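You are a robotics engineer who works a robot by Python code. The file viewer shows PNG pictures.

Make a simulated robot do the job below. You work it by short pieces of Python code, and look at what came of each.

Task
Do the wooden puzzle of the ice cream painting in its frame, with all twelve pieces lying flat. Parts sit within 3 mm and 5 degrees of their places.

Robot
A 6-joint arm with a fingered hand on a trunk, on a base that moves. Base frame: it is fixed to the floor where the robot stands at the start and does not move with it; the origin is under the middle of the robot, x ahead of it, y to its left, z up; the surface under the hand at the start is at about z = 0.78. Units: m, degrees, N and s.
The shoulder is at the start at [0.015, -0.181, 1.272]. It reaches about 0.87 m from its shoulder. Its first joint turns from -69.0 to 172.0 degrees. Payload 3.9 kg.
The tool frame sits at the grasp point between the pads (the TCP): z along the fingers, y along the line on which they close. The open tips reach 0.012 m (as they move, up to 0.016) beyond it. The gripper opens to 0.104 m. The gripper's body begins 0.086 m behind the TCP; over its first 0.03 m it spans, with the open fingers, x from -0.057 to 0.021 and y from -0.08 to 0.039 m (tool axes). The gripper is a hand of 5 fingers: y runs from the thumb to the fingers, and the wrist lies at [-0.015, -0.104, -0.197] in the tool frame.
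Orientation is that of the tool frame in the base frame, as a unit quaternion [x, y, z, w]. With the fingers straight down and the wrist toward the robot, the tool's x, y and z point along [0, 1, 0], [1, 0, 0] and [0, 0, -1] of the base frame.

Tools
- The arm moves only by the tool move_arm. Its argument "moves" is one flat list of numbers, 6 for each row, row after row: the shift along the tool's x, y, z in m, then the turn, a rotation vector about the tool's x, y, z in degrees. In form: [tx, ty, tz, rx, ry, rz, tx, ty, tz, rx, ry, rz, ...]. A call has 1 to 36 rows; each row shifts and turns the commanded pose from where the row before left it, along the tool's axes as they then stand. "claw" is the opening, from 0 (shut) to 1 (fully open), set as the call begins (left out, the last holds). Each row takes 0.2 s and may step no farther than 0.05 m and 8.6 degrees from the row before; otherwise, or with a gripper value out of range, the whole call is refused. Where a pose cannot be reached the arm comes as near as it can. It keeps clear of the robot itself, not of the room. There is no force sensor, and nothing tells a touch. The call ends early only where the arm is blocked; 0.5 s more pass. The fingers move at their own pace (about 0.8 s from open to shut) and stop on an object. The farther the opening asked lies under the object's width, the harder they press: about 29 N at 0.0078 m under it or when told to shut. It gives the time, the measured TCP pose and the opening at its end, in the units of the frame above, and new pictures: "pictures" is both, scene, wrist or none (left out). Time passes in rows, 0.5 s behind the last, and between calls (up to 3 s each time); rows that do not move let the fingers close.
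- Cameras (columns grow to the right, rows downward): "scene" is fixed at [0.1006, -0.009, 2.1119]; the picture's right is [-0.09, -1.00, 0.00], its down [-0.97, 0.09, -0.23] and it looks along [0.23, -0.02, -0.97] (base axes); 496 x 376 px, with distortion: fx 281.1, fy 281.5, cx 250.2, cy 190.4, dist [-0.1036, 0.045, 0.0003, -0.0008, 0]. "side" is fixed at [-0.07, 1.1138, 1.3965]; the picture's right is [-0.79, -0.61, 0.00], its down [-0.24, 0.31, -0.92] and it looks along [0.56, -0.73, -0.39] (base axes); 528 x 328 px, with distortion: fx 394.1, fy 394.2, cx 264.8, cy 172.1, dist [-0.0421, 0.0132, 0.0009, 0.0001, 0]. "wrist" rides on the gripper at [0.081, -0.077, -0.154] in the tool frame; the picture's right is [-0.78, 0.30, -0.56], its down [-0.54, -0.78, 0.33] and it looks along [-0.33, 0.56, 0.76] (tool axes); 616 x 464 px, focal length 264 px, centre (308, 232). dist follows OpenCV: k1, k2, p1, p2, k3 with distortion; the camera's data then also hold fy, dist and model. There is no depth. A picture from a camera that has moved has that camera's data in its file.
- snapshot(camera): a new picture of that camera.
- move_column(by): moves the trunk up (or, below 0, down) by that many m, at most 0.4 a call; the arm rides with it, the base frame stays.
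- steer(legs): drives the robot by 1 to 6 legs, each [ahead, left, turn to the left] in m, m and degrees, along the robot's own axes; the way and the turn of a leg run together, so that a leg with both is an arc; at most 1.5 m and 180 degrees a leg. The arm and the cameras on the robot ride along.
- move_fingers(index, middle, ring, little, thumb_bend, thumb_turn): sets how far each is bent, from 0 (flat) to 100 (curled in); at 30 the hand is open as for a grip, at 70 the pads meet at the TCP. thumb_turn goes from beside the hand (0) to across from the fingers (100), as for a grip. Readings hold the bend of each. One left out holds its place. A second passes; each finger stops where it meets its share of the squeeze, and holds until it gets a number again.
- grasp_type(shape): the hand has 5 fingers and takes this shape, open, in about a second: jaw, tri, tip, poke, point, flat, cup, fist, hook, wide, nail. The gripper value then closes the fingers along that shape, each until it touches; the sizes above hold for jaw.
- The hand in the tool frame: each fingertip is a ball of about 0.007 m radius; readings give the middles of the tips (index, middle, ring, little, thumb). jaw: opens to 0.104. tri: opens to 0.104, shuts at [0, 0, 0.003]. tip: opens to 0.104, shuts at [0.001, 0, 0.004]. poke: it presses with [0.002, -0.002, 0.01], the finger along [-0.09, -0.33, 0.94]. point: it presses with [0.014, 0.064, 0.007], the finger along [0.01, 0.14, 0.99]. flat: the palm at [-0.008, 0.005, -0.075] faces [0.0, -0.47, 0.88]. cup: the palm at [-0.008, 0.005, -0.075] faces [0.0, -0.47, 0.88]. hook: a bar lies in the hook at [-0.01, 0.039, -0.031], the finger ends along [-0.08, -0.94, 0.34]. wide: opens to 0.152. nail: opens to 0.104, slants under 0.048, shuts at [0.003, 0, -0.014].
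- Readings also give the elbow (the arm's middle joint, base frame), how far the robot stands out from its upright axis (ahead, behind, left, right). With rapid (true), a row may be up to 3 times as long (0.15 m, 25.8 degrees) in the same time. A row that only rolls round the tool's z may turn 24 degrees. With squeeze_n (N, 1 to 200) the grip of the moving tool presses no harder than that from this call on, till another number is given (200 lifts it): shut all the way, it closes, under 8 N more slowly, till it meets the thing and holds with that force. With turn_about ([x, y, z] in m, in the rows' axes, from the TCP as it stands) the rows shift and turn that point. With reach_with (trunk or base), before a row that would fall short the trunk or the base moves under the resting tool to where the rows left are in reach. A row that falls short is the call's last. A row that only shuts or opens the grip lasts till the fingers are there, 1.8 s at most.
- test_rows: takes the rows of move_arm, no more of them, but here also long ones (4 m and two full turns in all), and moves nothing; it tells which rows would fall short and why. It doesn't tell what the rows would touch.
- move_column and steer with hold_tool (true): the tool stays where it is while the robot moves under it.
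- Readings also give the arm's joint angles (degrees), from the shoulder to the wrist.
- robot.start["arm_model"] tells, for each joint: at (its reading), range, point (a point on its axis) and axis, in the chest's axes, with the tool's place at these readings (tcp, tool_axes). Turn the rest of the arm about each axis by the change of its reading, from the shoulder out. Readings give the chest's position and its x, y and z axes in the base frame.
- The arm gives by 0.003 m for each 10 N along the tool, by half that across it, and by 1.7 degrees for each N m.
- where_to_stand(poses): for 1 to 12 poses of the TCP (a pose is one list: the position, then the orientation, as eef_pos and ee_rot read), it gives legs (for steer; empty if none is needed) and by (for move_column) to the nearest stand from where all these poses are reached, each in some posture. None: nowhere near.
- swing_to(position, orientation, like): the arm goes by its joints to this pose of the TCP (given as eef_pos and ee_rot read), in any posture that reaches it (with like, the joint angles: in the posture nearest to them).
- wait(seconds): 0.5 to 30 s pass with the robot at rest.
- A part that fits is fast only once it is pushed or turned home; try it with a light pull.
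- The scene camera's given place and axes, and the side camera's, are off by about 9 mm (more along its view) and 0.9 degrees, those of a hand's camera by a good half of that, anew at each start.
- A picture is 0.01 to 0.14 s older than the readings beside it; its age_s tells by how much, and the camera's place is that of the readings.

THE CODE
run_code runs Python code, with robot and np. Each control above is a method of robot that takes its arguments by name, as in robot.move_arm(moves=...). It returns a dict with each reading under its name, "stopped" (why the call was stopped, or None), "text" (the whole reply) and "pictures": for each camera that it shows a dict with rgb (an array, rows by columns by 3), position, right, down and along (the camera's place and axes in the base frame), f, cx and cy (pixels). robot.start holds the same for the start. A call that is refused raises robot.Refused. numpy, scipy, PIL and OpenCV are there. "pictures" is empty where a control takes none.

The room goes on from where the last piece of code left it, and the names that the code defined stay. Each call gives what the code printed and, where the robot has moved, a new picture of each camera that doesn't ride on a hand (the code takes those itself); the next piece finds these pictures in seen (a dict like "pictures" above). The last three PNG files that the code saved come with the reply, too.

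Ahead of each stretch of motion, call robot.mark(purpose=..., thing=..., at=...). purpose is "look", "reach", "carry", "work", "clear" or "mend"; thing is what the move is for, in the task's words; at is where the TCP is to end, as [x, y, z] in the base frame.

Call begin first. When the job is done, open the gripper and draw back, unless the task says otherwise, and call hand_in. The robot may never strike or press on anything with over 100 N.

Request:
begin()

```text
The code runs in /workdir/runs/start0.
time: 0.0
eef_pos: [0.3815, -0.2458, 0.9381]
ee_rot: [0.707, 0.707, 0.0, 0.0]
gripper_width: 0.1038
shape: jaw
bend: [30.0, 30.0, 30.0, 30.0, 30.0, 97.0]
fingertips: [[0.006, 0.0583, 0.0033], [-0.0112, 0.059, 0.0041], [-0.028, 0.0592, 0.0002], [-0.0432, 0.0566, -0.0182], [0.0002, -0.0586, 0.0022]]
joint angles: [-0.3, 50.1, 0.0, 127.5, -142.4, 79.3, -151.7]
elbow: [0.0388, -0.4352, 1.0629]
trunk travel left (down, up): [-0.375, 0.082]
robot x, y, heading: [0.0003, 0.0001, -0.1]
stands out: [0.458, 0.284, 0.284, 0.519]
chest position: [-0.0246, -0.0029, 1.2714]
chest axes: [[0.9998, 0.0001, -0.0193], [0.0, 1.0, 0.0032], [0.0193, -0.0032, 0.9998]]
at 0 s; pictures: scene, side
```

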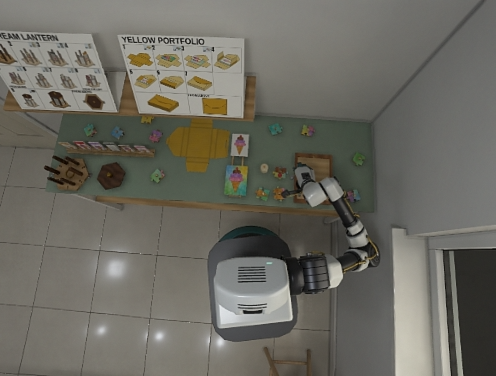

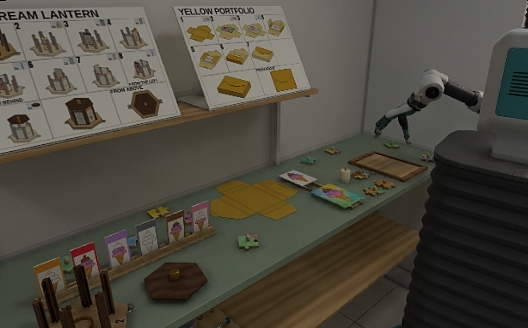

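```python
import numpy as np, cv2
from PIL import Image
print(robot.start.keys())
print(robot.start['arm_model'])
P={}
for c in ['scene','side','wrist']:
    r=robot.snapshot(camera=c)
    p=r['pictures'][c]; P[c]=p
    print(c,{k:v for k,v in p.items() if k!='rgb'},p['rgb'].shape)
def save(name,img,s=1,box=None):
    if box is not None: img=img[box[1]:box[3],box[0]:box[2]]
    if s!=1: img=cv2.resize(img,None,fx=s,fy=s,interpolation=cv2.INTER_CUBIC)
    Image.fromarray(np.ascontiguousarray(img)).save(name)
save('a.png',P['scene']['rgb'],4,(30,100,390,230))
save('b.png',P['side']['rgb'],3)
save('c.png',P['wrist']['rgb'],2)
```

```text
dict_keys(['stopped', 'text', 'time', 'eef_pos', 'ee_rot', 'gripper_width', 'shape', 'bend', 'fingertips', 'joint angles', 'elbow', 'trunk travel left (down, up)', 'robot x, y, heading', 'stands out', 'chest position', 'chest axes', 'pictures', 'arm_model'])
{'at': [-0.25, 50.07, 0.0, 127.46, -142.35, 79.3, -151.72], 'range': [[-66.0, 170.0], [-23.0, 147.0], [0.0, 0.0], [2.0, 144.0], [-164.0, 164.0], [-115.0, 115.0], [-172.0, 172.0]], 'point': [[0.0398, -0.1075, 0.0014], [0.0398, -0.1772, 0.0016], [0.0395, -0.2535, -0.0618], [0.0688, -0.4317, -0.2101], [0.164, -0.4046, -0.1879], [0.3049, -0.2539, -0.1268], [0.3389, -0.2542, -0.1701]], 'axis': [[-0.0001, -1.0, 0.0032], [-1.0, 0.0001, 0.0043], [0.0, 0.0, 0.0], [0.0032, -0.6393, 0.7689], [0.7955, 0.4676, 0.3854], [-0.3727, 0.8791, -0.2972], [0.6171, -0.0044, -0.7868]], 'slides': [False, False, False, False, False, False, False], 'tcp': [0.4132, -0.24, -0.3221], 'tool_axes': [[0.0001, 1.0, -0.0055], [0.9998, 0.0, 0.0193], [0.0193, -0.0055, -0.9998]]}
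scene {'position': array([ 0.1006, -0.009 ,  2.1119]), 'right': array([-0.0941, -0.9956,  0.    ]), 'down': array([-0.9679,  0.0914, -0.2339]), 'along': array([ 0.2329, -0.022 , -0.9723]), 'f': 281.1, 'cx': 250.2, 'cy': 190.4, 'fy': 281.5, 'dist': array([-0.1036,  0.045 ,  0.0003, -0.0008,  0.    ]), 'model': 'radial', 'age_s': 0.071} (376, 496, 3)
side {'position': array([-0.07  ,  1.1138,  1.3965]), 'right': array([-0.7946, -0.6071,  0.    ]), 'down': array([-0.2386,  0.3122, -0.9196]), 'along': array([ 0.5583, -0.7307, -0.3929]), 'f': 394.1, 'cx': 264.8, 'cy': 172.1, 'fy': 394.2, 'dist': array([-0.0421,  0.0132,  0.0009,  0.0001,  0.    ]), 'model': 'radial', 'age_s': 0.087} (328, 528, 3)
wrist {'position': array([ 0.3057, -0.1653,  1.0919]), 'right': array([ 0.296 , -0.7766,  0.5561]), 'down': array([-0.7779, -0.5339, -0.3316]), 'along': array([ 0.5544, -0.3345, -0.7621]), 'f': 264.5, 'cx': 308.0, 'cy': 232.0, 'age_s': 0.021} (464, 616, 3)
at 0 s; pictures: a.png, b.png, c.png
```

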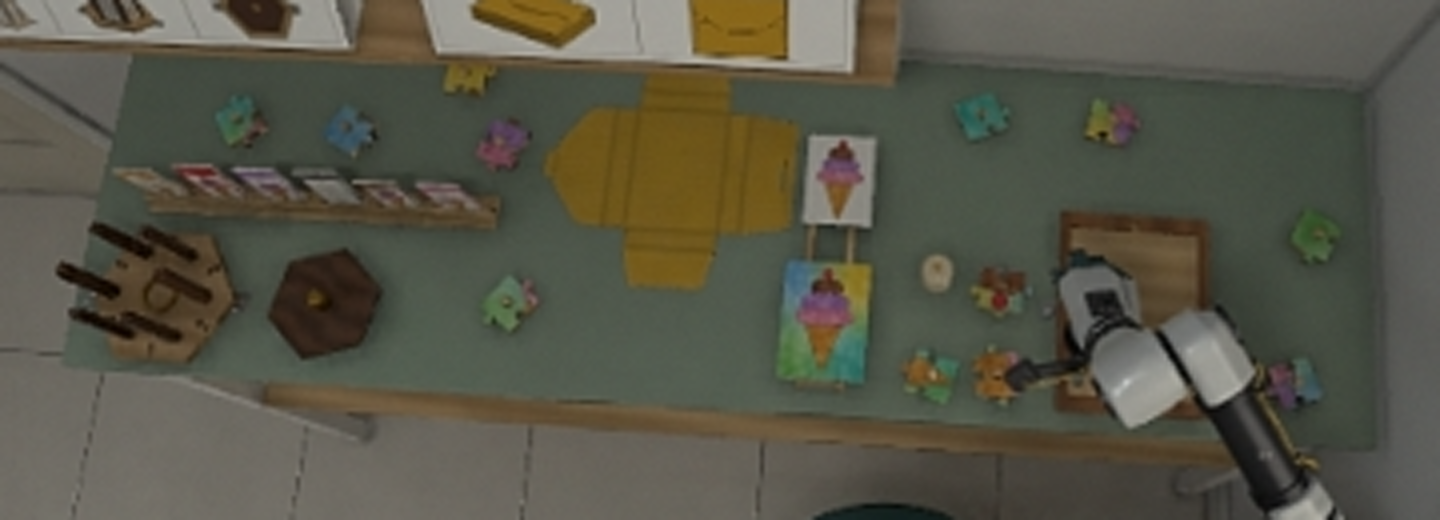

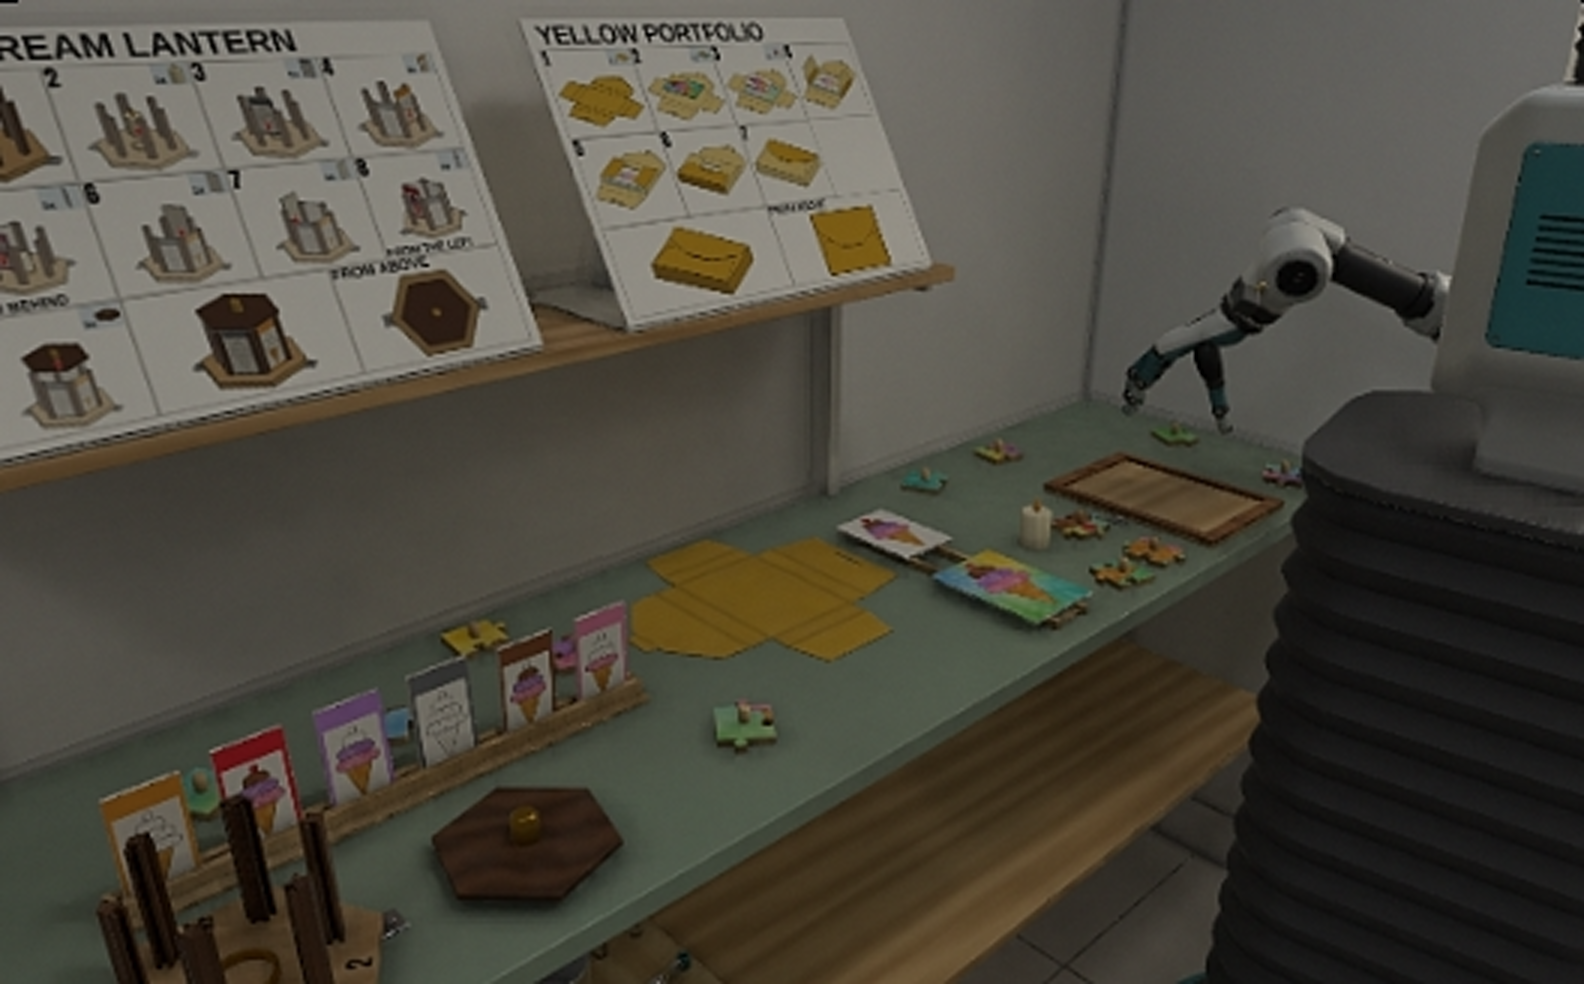

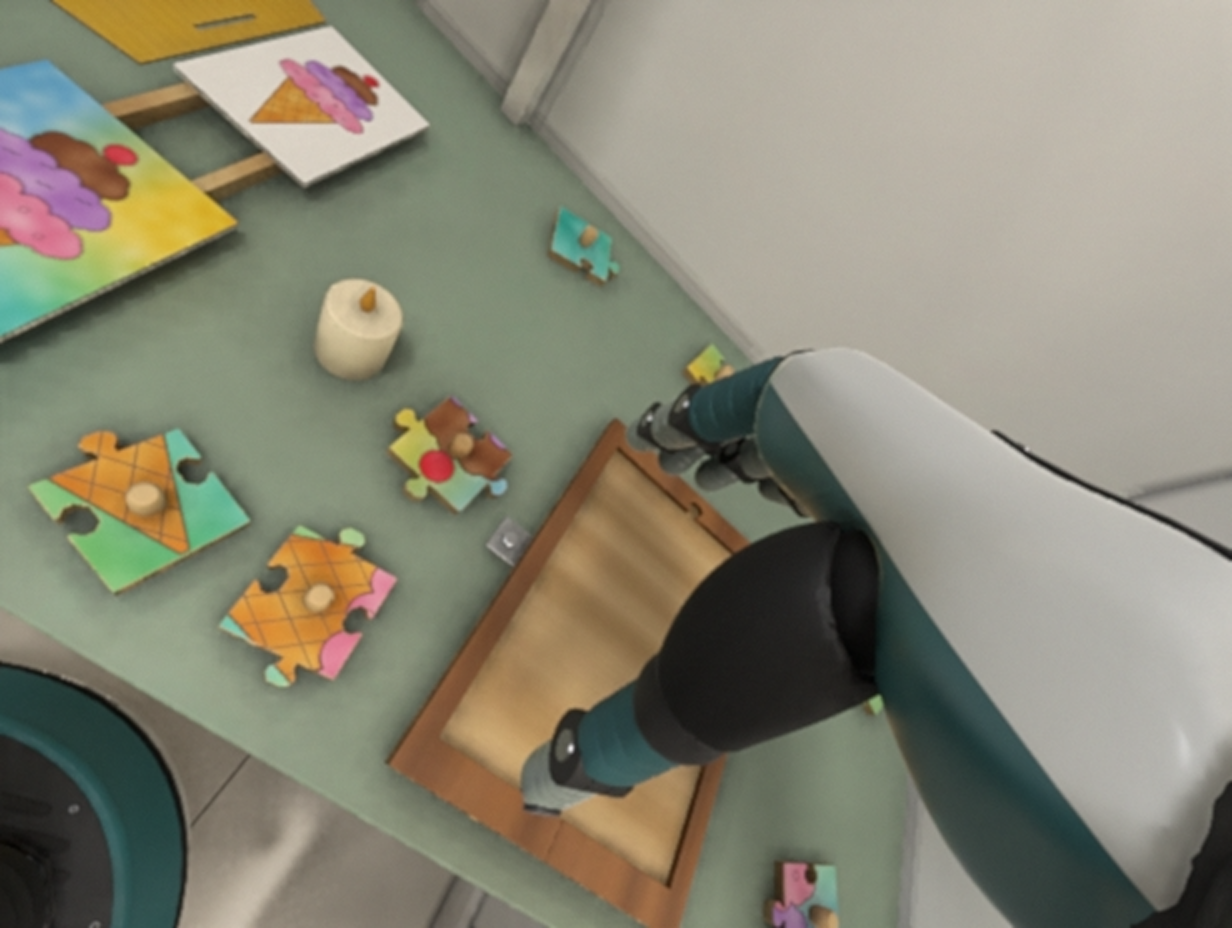

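```python
from scipy.spatial.transform import Rotation as Rot
def camR(p): return np.array([p['right'],p['down'],p['along']])
def project(p,X):
    X=np.asarray(X,float); c=(X-p['position'])@camR(p).T
    x=c[...,0]/c[...,2]; y=c[...,1]/c[...,2]
    if 'dist' in p:
        k1,k2,p1,p2,k3=p['dist']; r2=x*x+y*y; g=1+k1*r2+k2*r2*r2+k3*r2**3
        x,y=x*g+2*p1*x*y+p2*(r2+2*x*x), y*g+p1*(r2+2*y*y)+2*p2*x*y
    u=p['f']*x+p['cx']; v=p.get('fy',p['f'])*y+p['cy']
    bad=c[...,2]<=0
    return np.stack([np.where(bad,-1e4,u),np.where(bad,-1e4,v)],-1)
def ray(p,uv):
    uv=np.asarray(uv,float).reshape(-1,2)
    K=np.array([[p['f'],0,p['cx']],[0,p.get('fy',p['f']),p['cy']],[0,0,1]])
    n=cv2.undistortPoints(uv.reshape(-1,1,2),K,np.array(p.get('dist',np.zeros(5)),float)).reshape(-1,2)
    return np.c_[n,np.ones(len(n))]@camR(p)
def back(p,uv,z):
    d=ray(p,uv); t=(z-p['position'][2])/d[:,2]
    return p['position']+d*t[:,None]
def ortho(p,x0,x1,y0,y1,z,res):
    # image up = +x, right = -y
    xs=np.arange(x1,x0,-res); ys=np.arange(y1,y0,-res)
    X,Y=np.meshgrid(xs,ys,indexing='ij')
    uv=project(p,np.stack([X,Y,np.full_like(X,z)],-1)).astype(np.float32)
    return cv2.remap(p['rgb'],uv[...,0],uv[...,1],cv2.INTER_CUBIC)
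def grid(img,x0,x1,y0,y1,res,step=0.05):
    img=img.copy()
    for x in np.arange(np.ceil(x0/step)*step,x1,step):
        r=int(round((x1-x)/res)); cv2.line(img,(0,r),(12,r),(255,255,255),1); cv2.putText(img,'%.2f'%x,(14,r+4),0,0.4,(255,255,255),1)
        for y in np.arange(np.ceil(y0/step)*step,y1,step):
            c=int(round((y1-y)/res)); cv2.drawMarker(img,(c,r),(255,255,255),cv2.MARKER_CROSS,5,1)
    for y in np.arange(np.ceil(y0/step)*step,y1,step):
        c=int(round((y1-y)/res)); cv2.putText(img,'%.2f'%y,(c-14,12),0,0.4,(255,255,255),1)
    return img
def bright(img,g=1.5): return np.clip(img.astype(float)*g,0,255).astype(np.uint8)
a=(0.2,0.8,-0.65,1.1)
save('a.png',grid(bright(ortho(P['scene'],*a,0.78,0.001)),*a,0.001,0.1))
save('b.png',grid(bright(ortho(P['side'],*a,0.78,0.001)),*a,0.001,0.1))
a=(0.22,0.75,-0.55,0.2)
save('c.png',grid(ortho(P['wrist'],*a,0.78,0.0005),*a,0.0005))
```

```text
at 0 s; pictures: a.png, b.png, c.png
```

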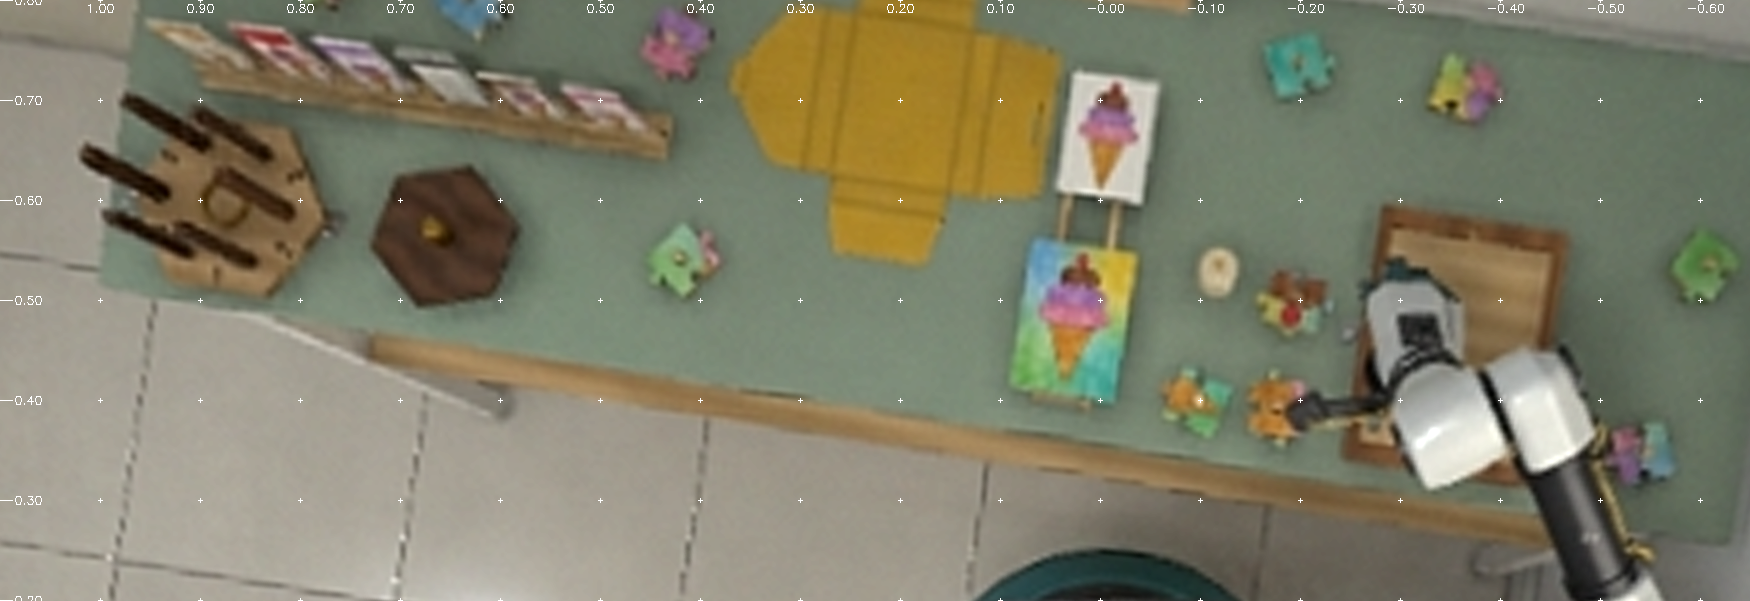

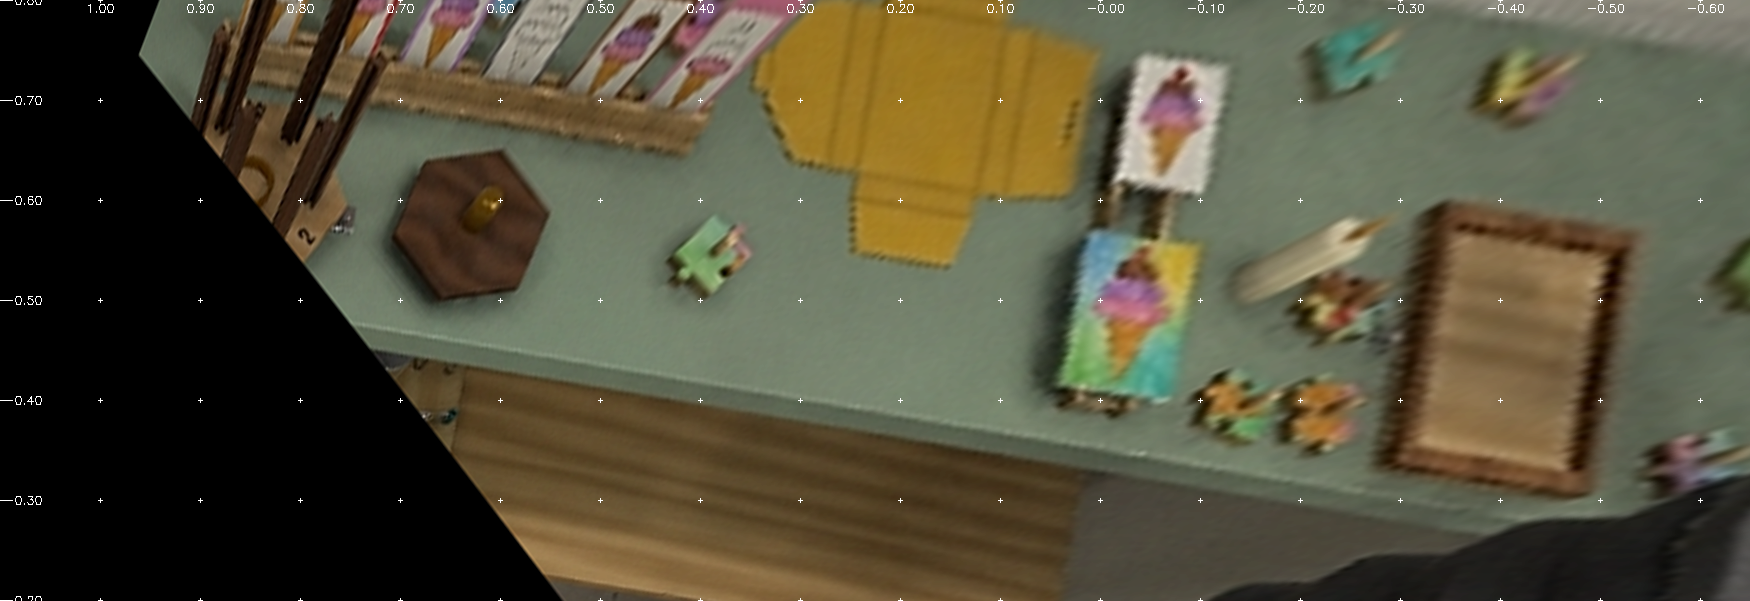

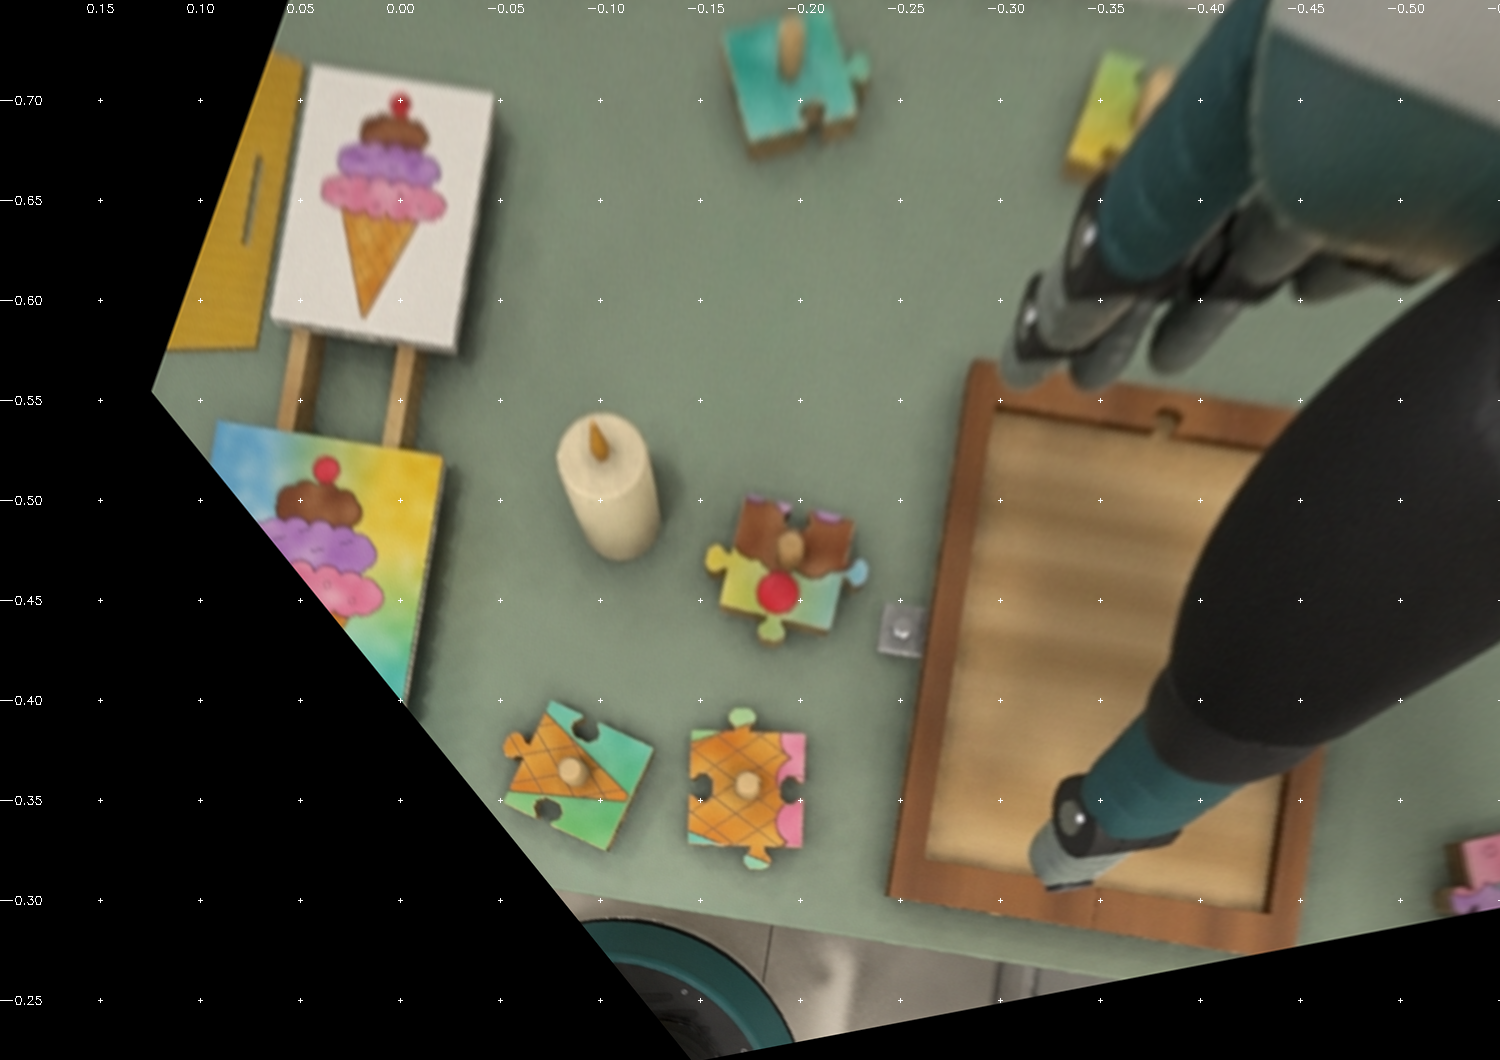

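```python
a=(0.30,0.52,-0.27,-0.03)
save('a.png',grid(ortho(P['wrist'],*a,0.788,0.0002),*a,0.0002,0.02))
a=(0.2,1.0,-0.7,1.1)
save('b.png',grid(bright(ortho(P['scene'],*a,0.788,0.001)),*a,0.001,0.1))
sc_px=[(90,130),(117.5,132.5),(146,119),(156,136),(157,176),(275,129.5),(307.5,130.5),(359,159),(280,172.5),(262.5,194),(279,194),(354,195.5)]
sc=back(P['scene'],sc_px,0.788)
print(sc.round(3))
tiles=[]
for c in sc:
    tiles.append(bright(ortho(P['scene'],c[0]-0.06,c[0]+0.06-1e-6,c[1]-0.06,c[1]+0.06-1e-6,0.788,0.0004),1.7)[:300,:300])
save('c.png',np.vstack([np.hstack(tiles[i*4:i*4+4]) for i in range(3)]))
```

```text
[[ 0.825  0.774  0.788]
 [ 0.793  0.623  0.788]
 [ 0.854  0.471  0.788]
 [ 0.75   0.418  0.788]
 [ 0.534  0.414  0.788]
 [ 0.726 -0.196  0.788]
 [ 0.706 -0.363  0.788]
 [ 0.529 -0.603  0.788]
 [ 0.494 -0.194  0.788]
 [ 0.394 -0.096  0.788]
 [ 0.387 -0.176  0.788]
 [ 0.344 -0.542  0.788]]
at 0 s; pictures: a.png, b.png, c.png
```

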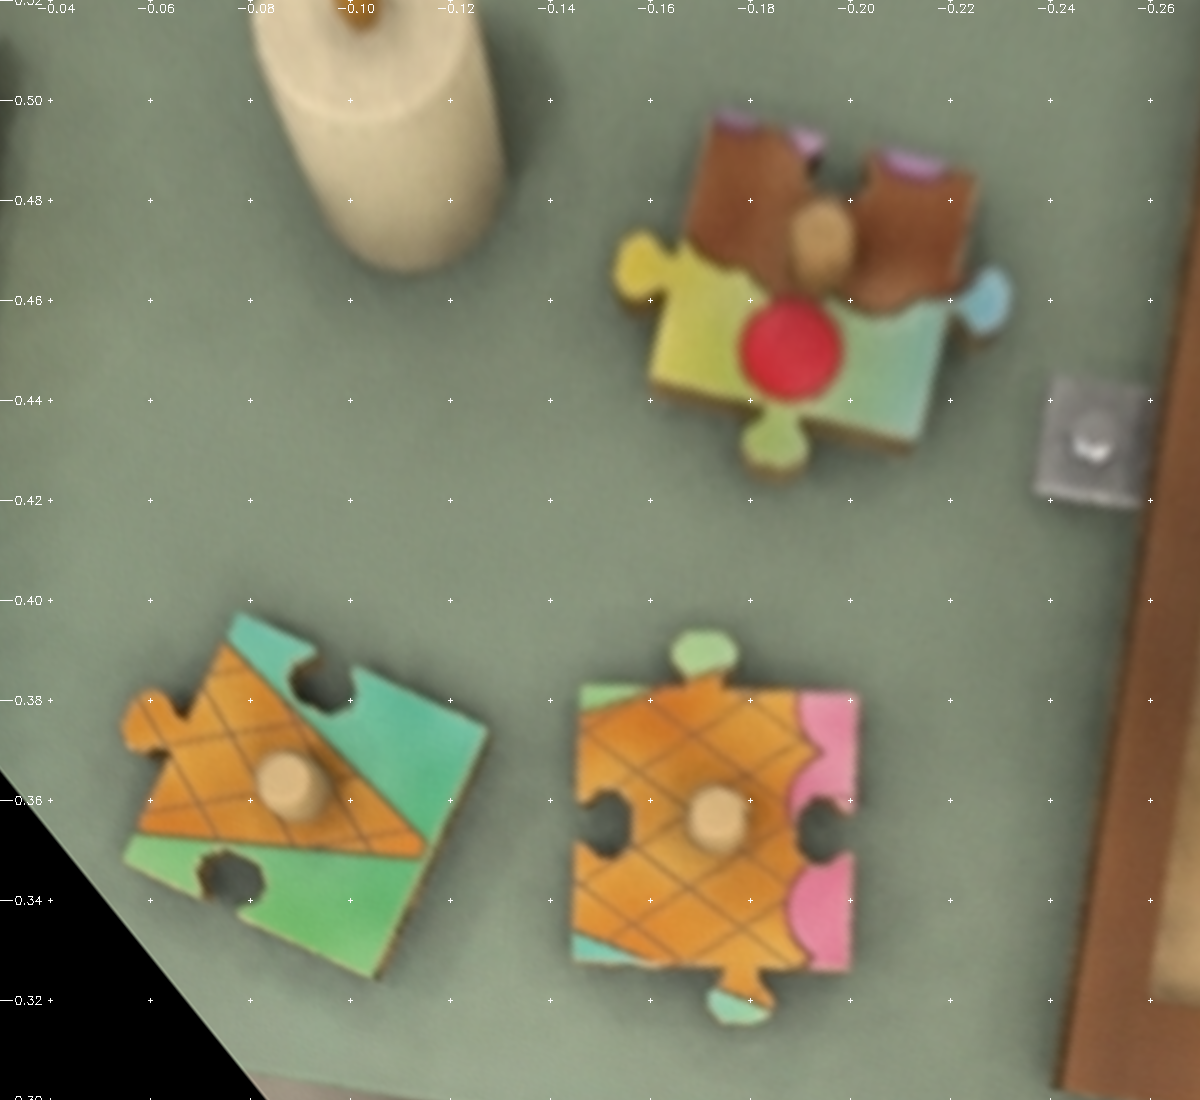

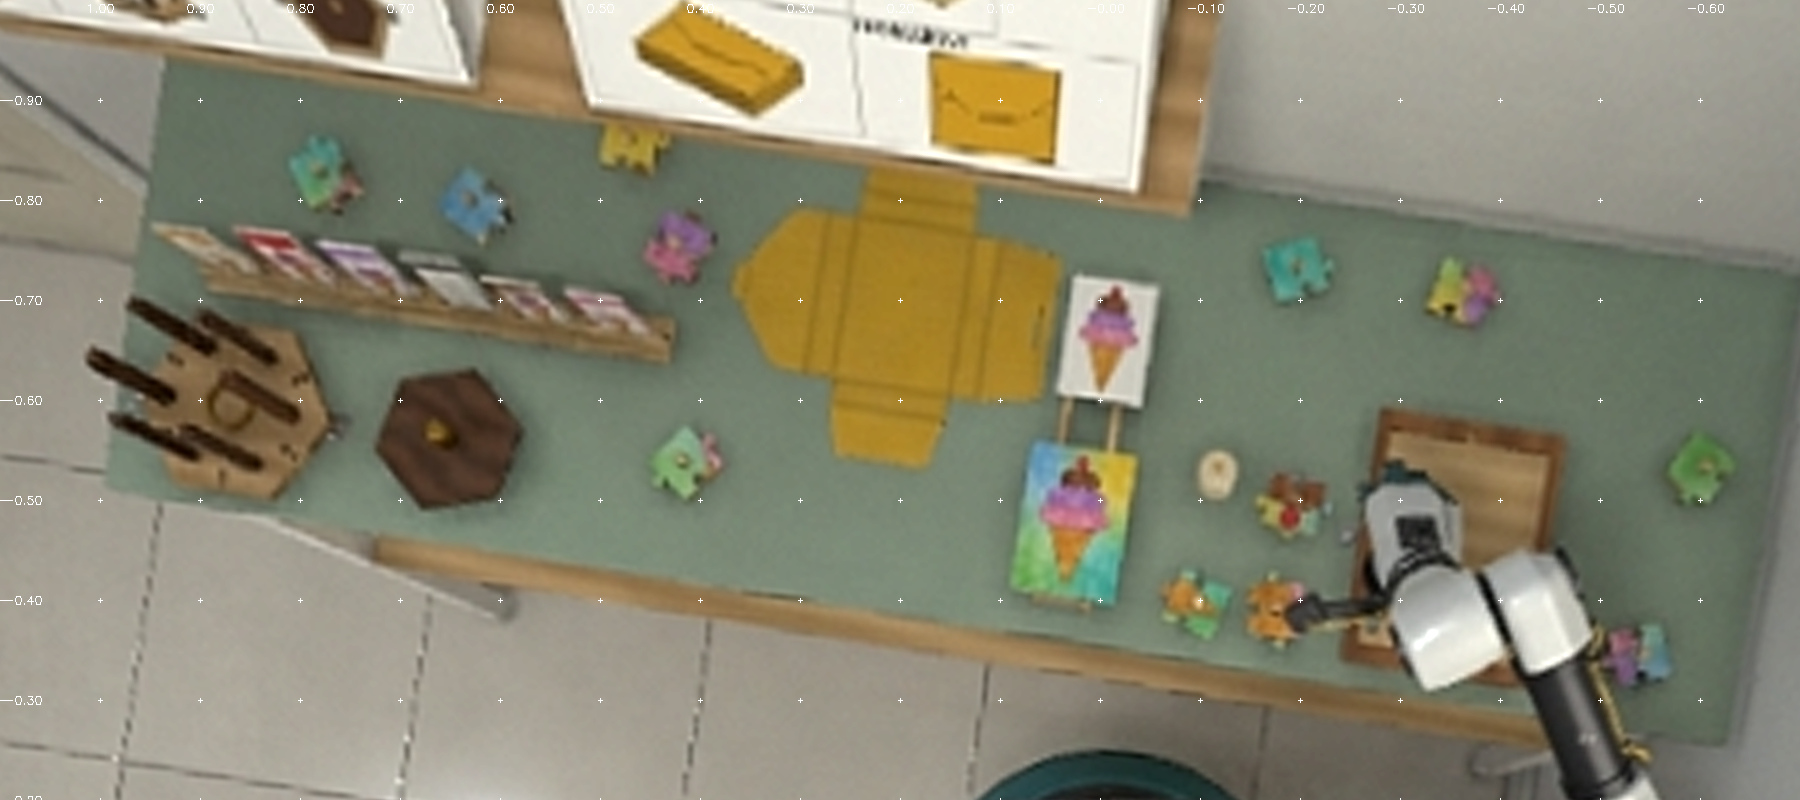

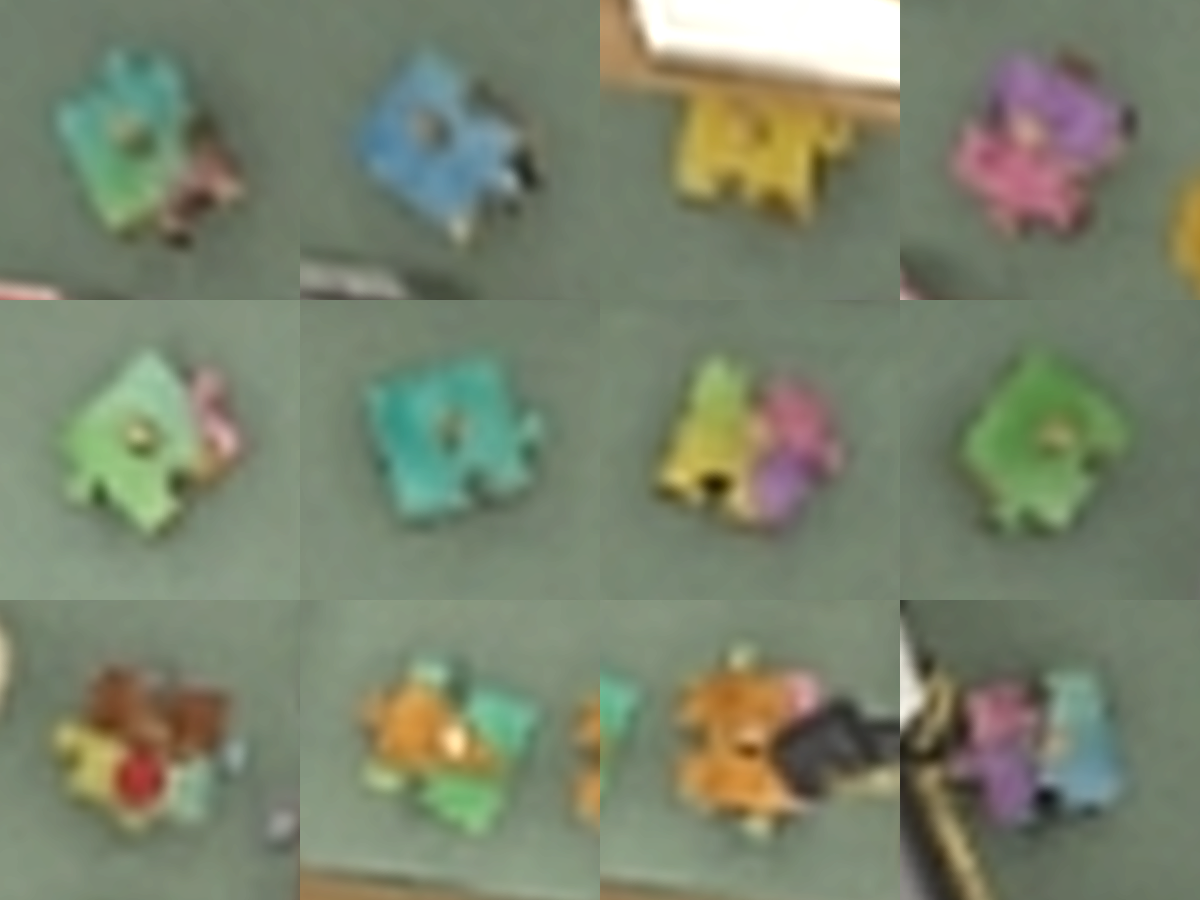

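```python
def zoom(p,box,s,g=1.0,step=10):
    img=p['rgb'] if isinstance(p,dict) else p
    x0,y0,x1,y1=box
    im=cv2.resize(bright(img[y0:y1,x0:x1],g),None,fx=s,fy=s,interpolation=cv2.INTER_CUBIC)
    for x in range((x0+step-1)//step*step,x1,step):
        c=int((x-x0+0.5)*s); cv2.line(im,(c,0),(c,8),(255,255,0),1); cv2.putText(im,str(x),(c-12,20),0,0.35,(255,255,0),1)
        for y in range((y0+step-1)//step*step,y1,step):
            cv2.circle(im,(c,int((y-y0+0.5)*s)),1,(255,255,0),-1)
    for y in range((y0+step-1)//step*step,y1,step):
        r=int((y-y0+0.5)*s); cv2.putText(im,str(y),(2,r+4),0,0.35,(255,255,0),1)
    return im
save('a.png',zoom(P['scene'],(200,70,390,225),8,1.6))
save('b.png',zoom(P['side'],(260,70,450,225),8,1.8))
save('c.png',zoom(P['scene'],(30,70,220,225),8,1.6))
```

```text
at 0 s; pictures: a.png, b.png, c.png
```

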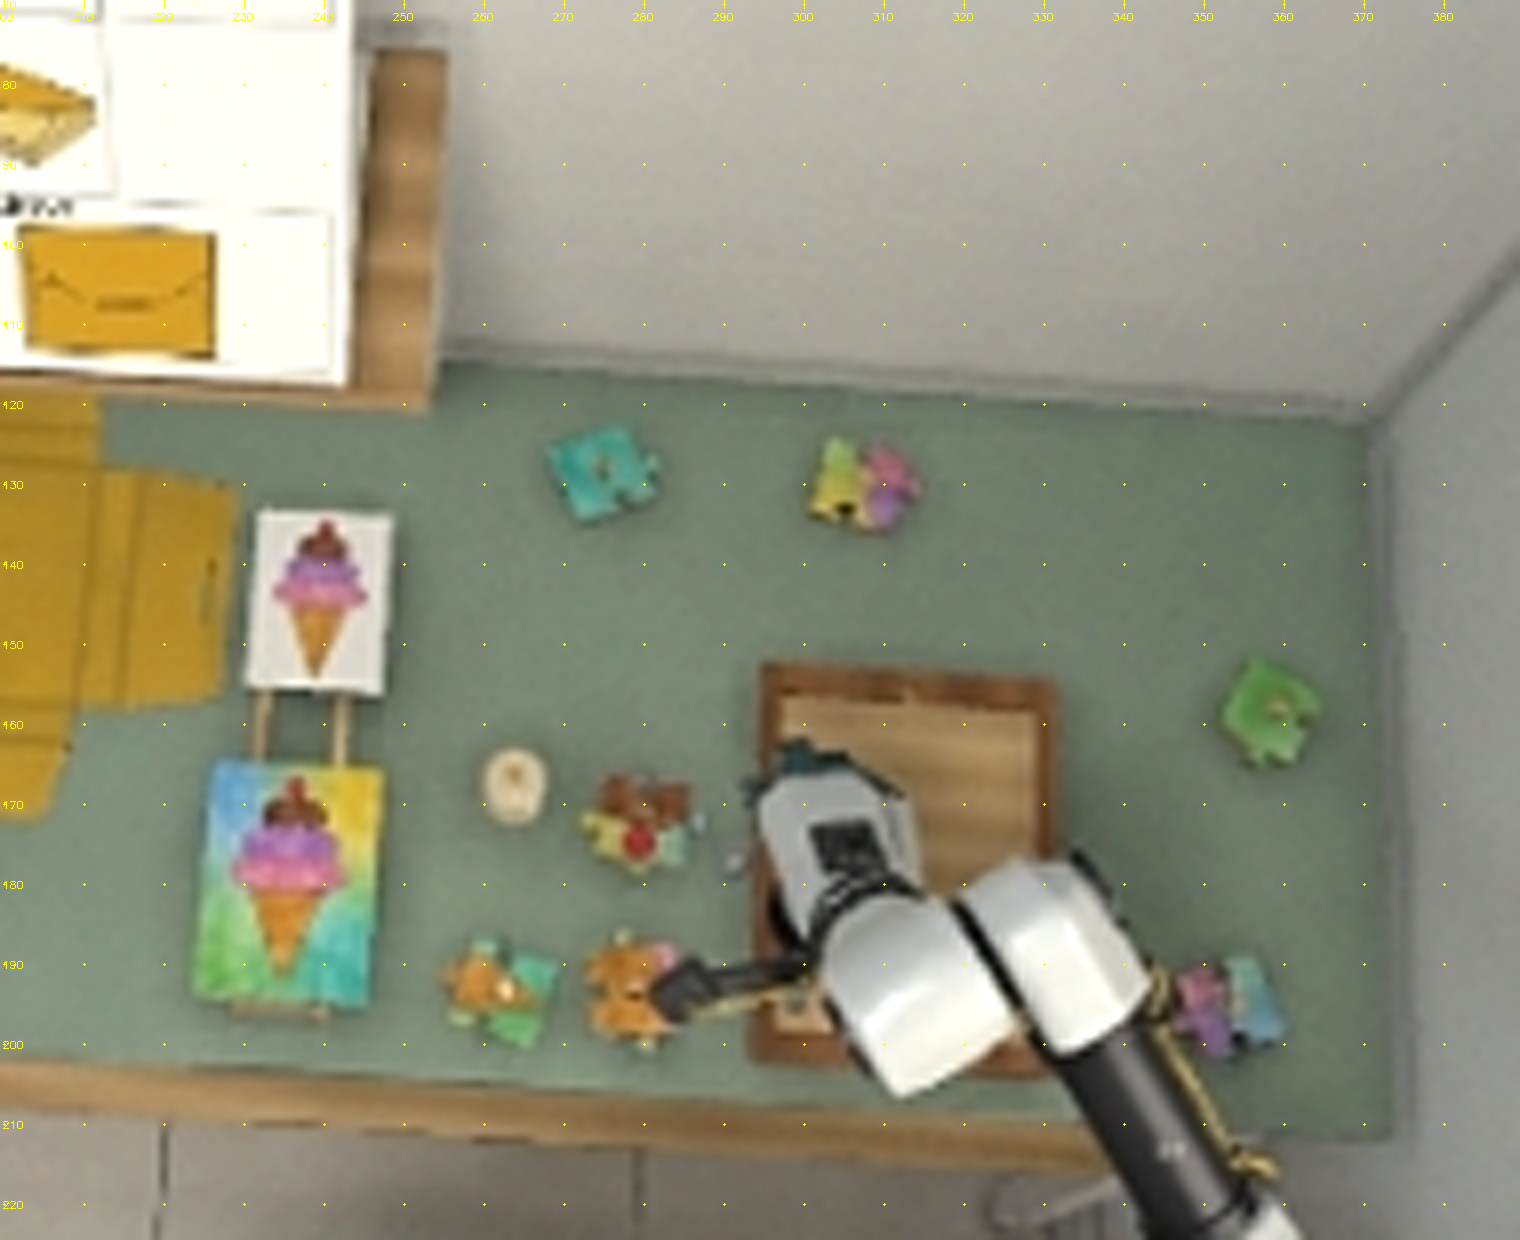

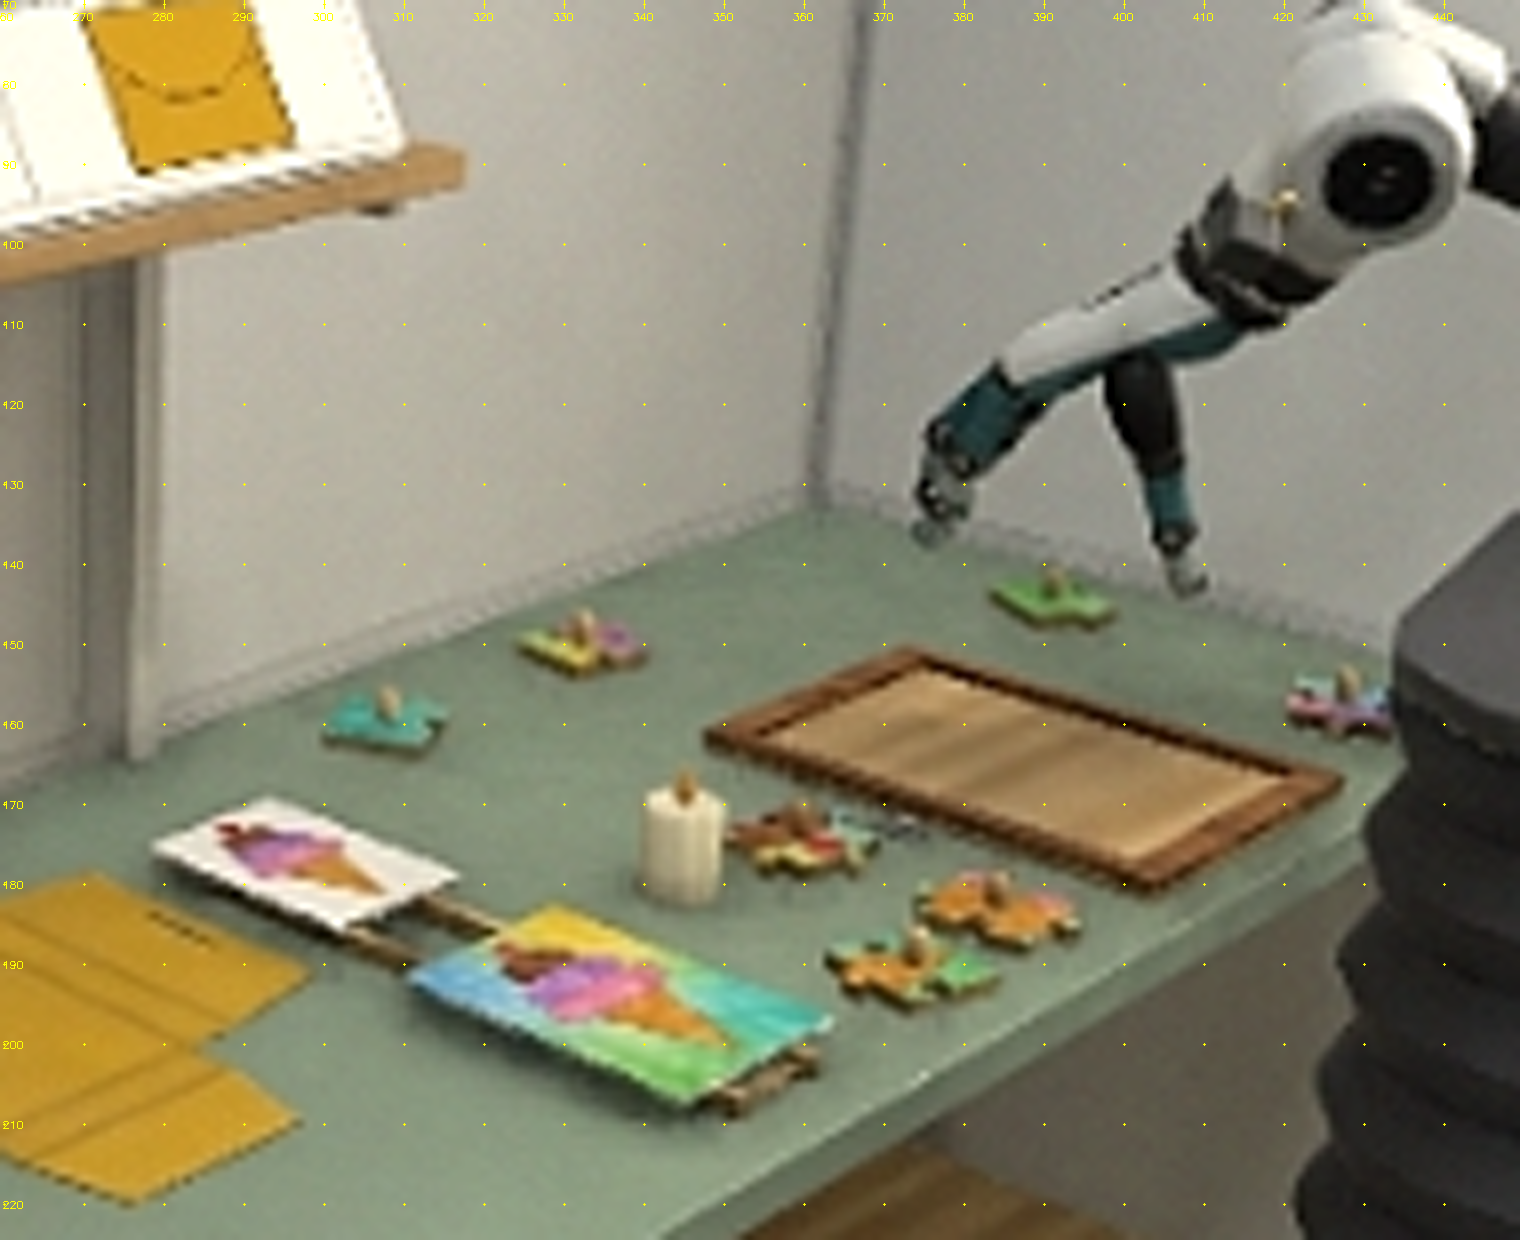

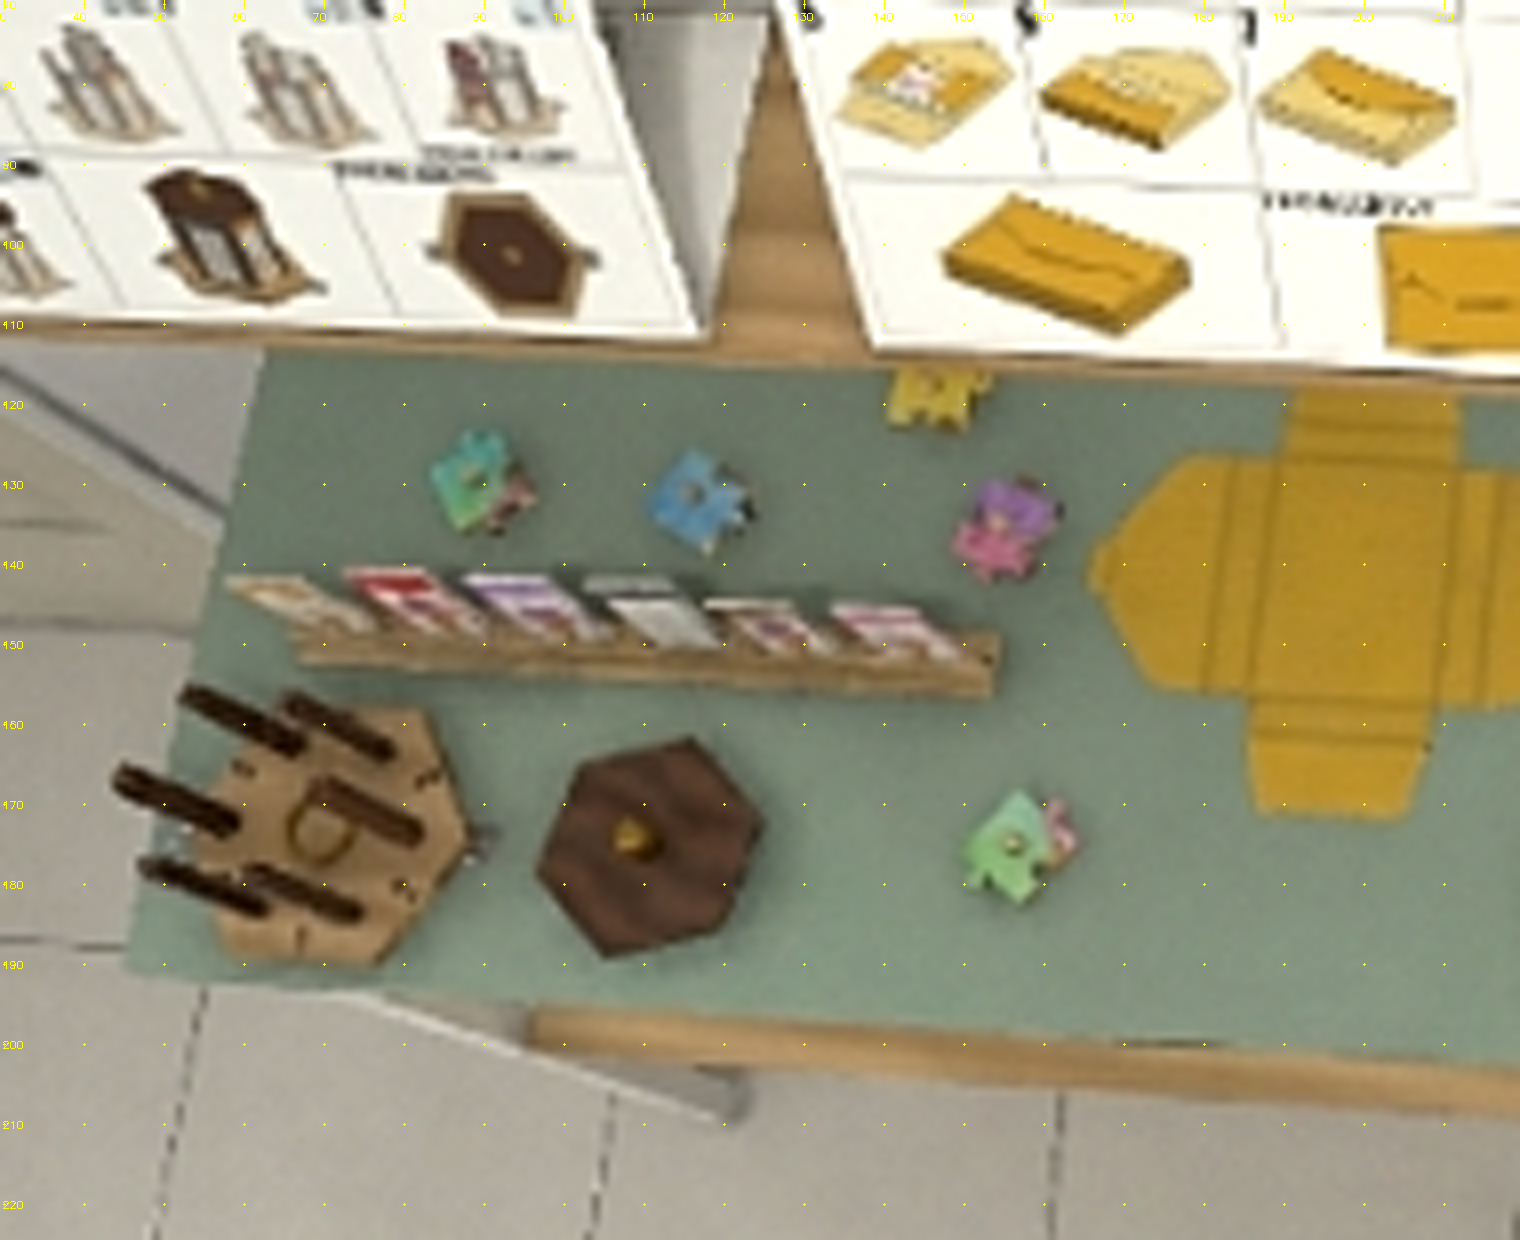

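```python
save('a.png',zoom(P['side'],(20,170,300,328),6,1.8))
save('b.png',zoom(P['wrist'],(0,0,400,240),4,1.0,20))
save('c.png',zoom(P['wrist'],(0,180,440,464),4,1.0,20))
```

```text
at 0 s; pictures: a.png, b.png, c.png
```

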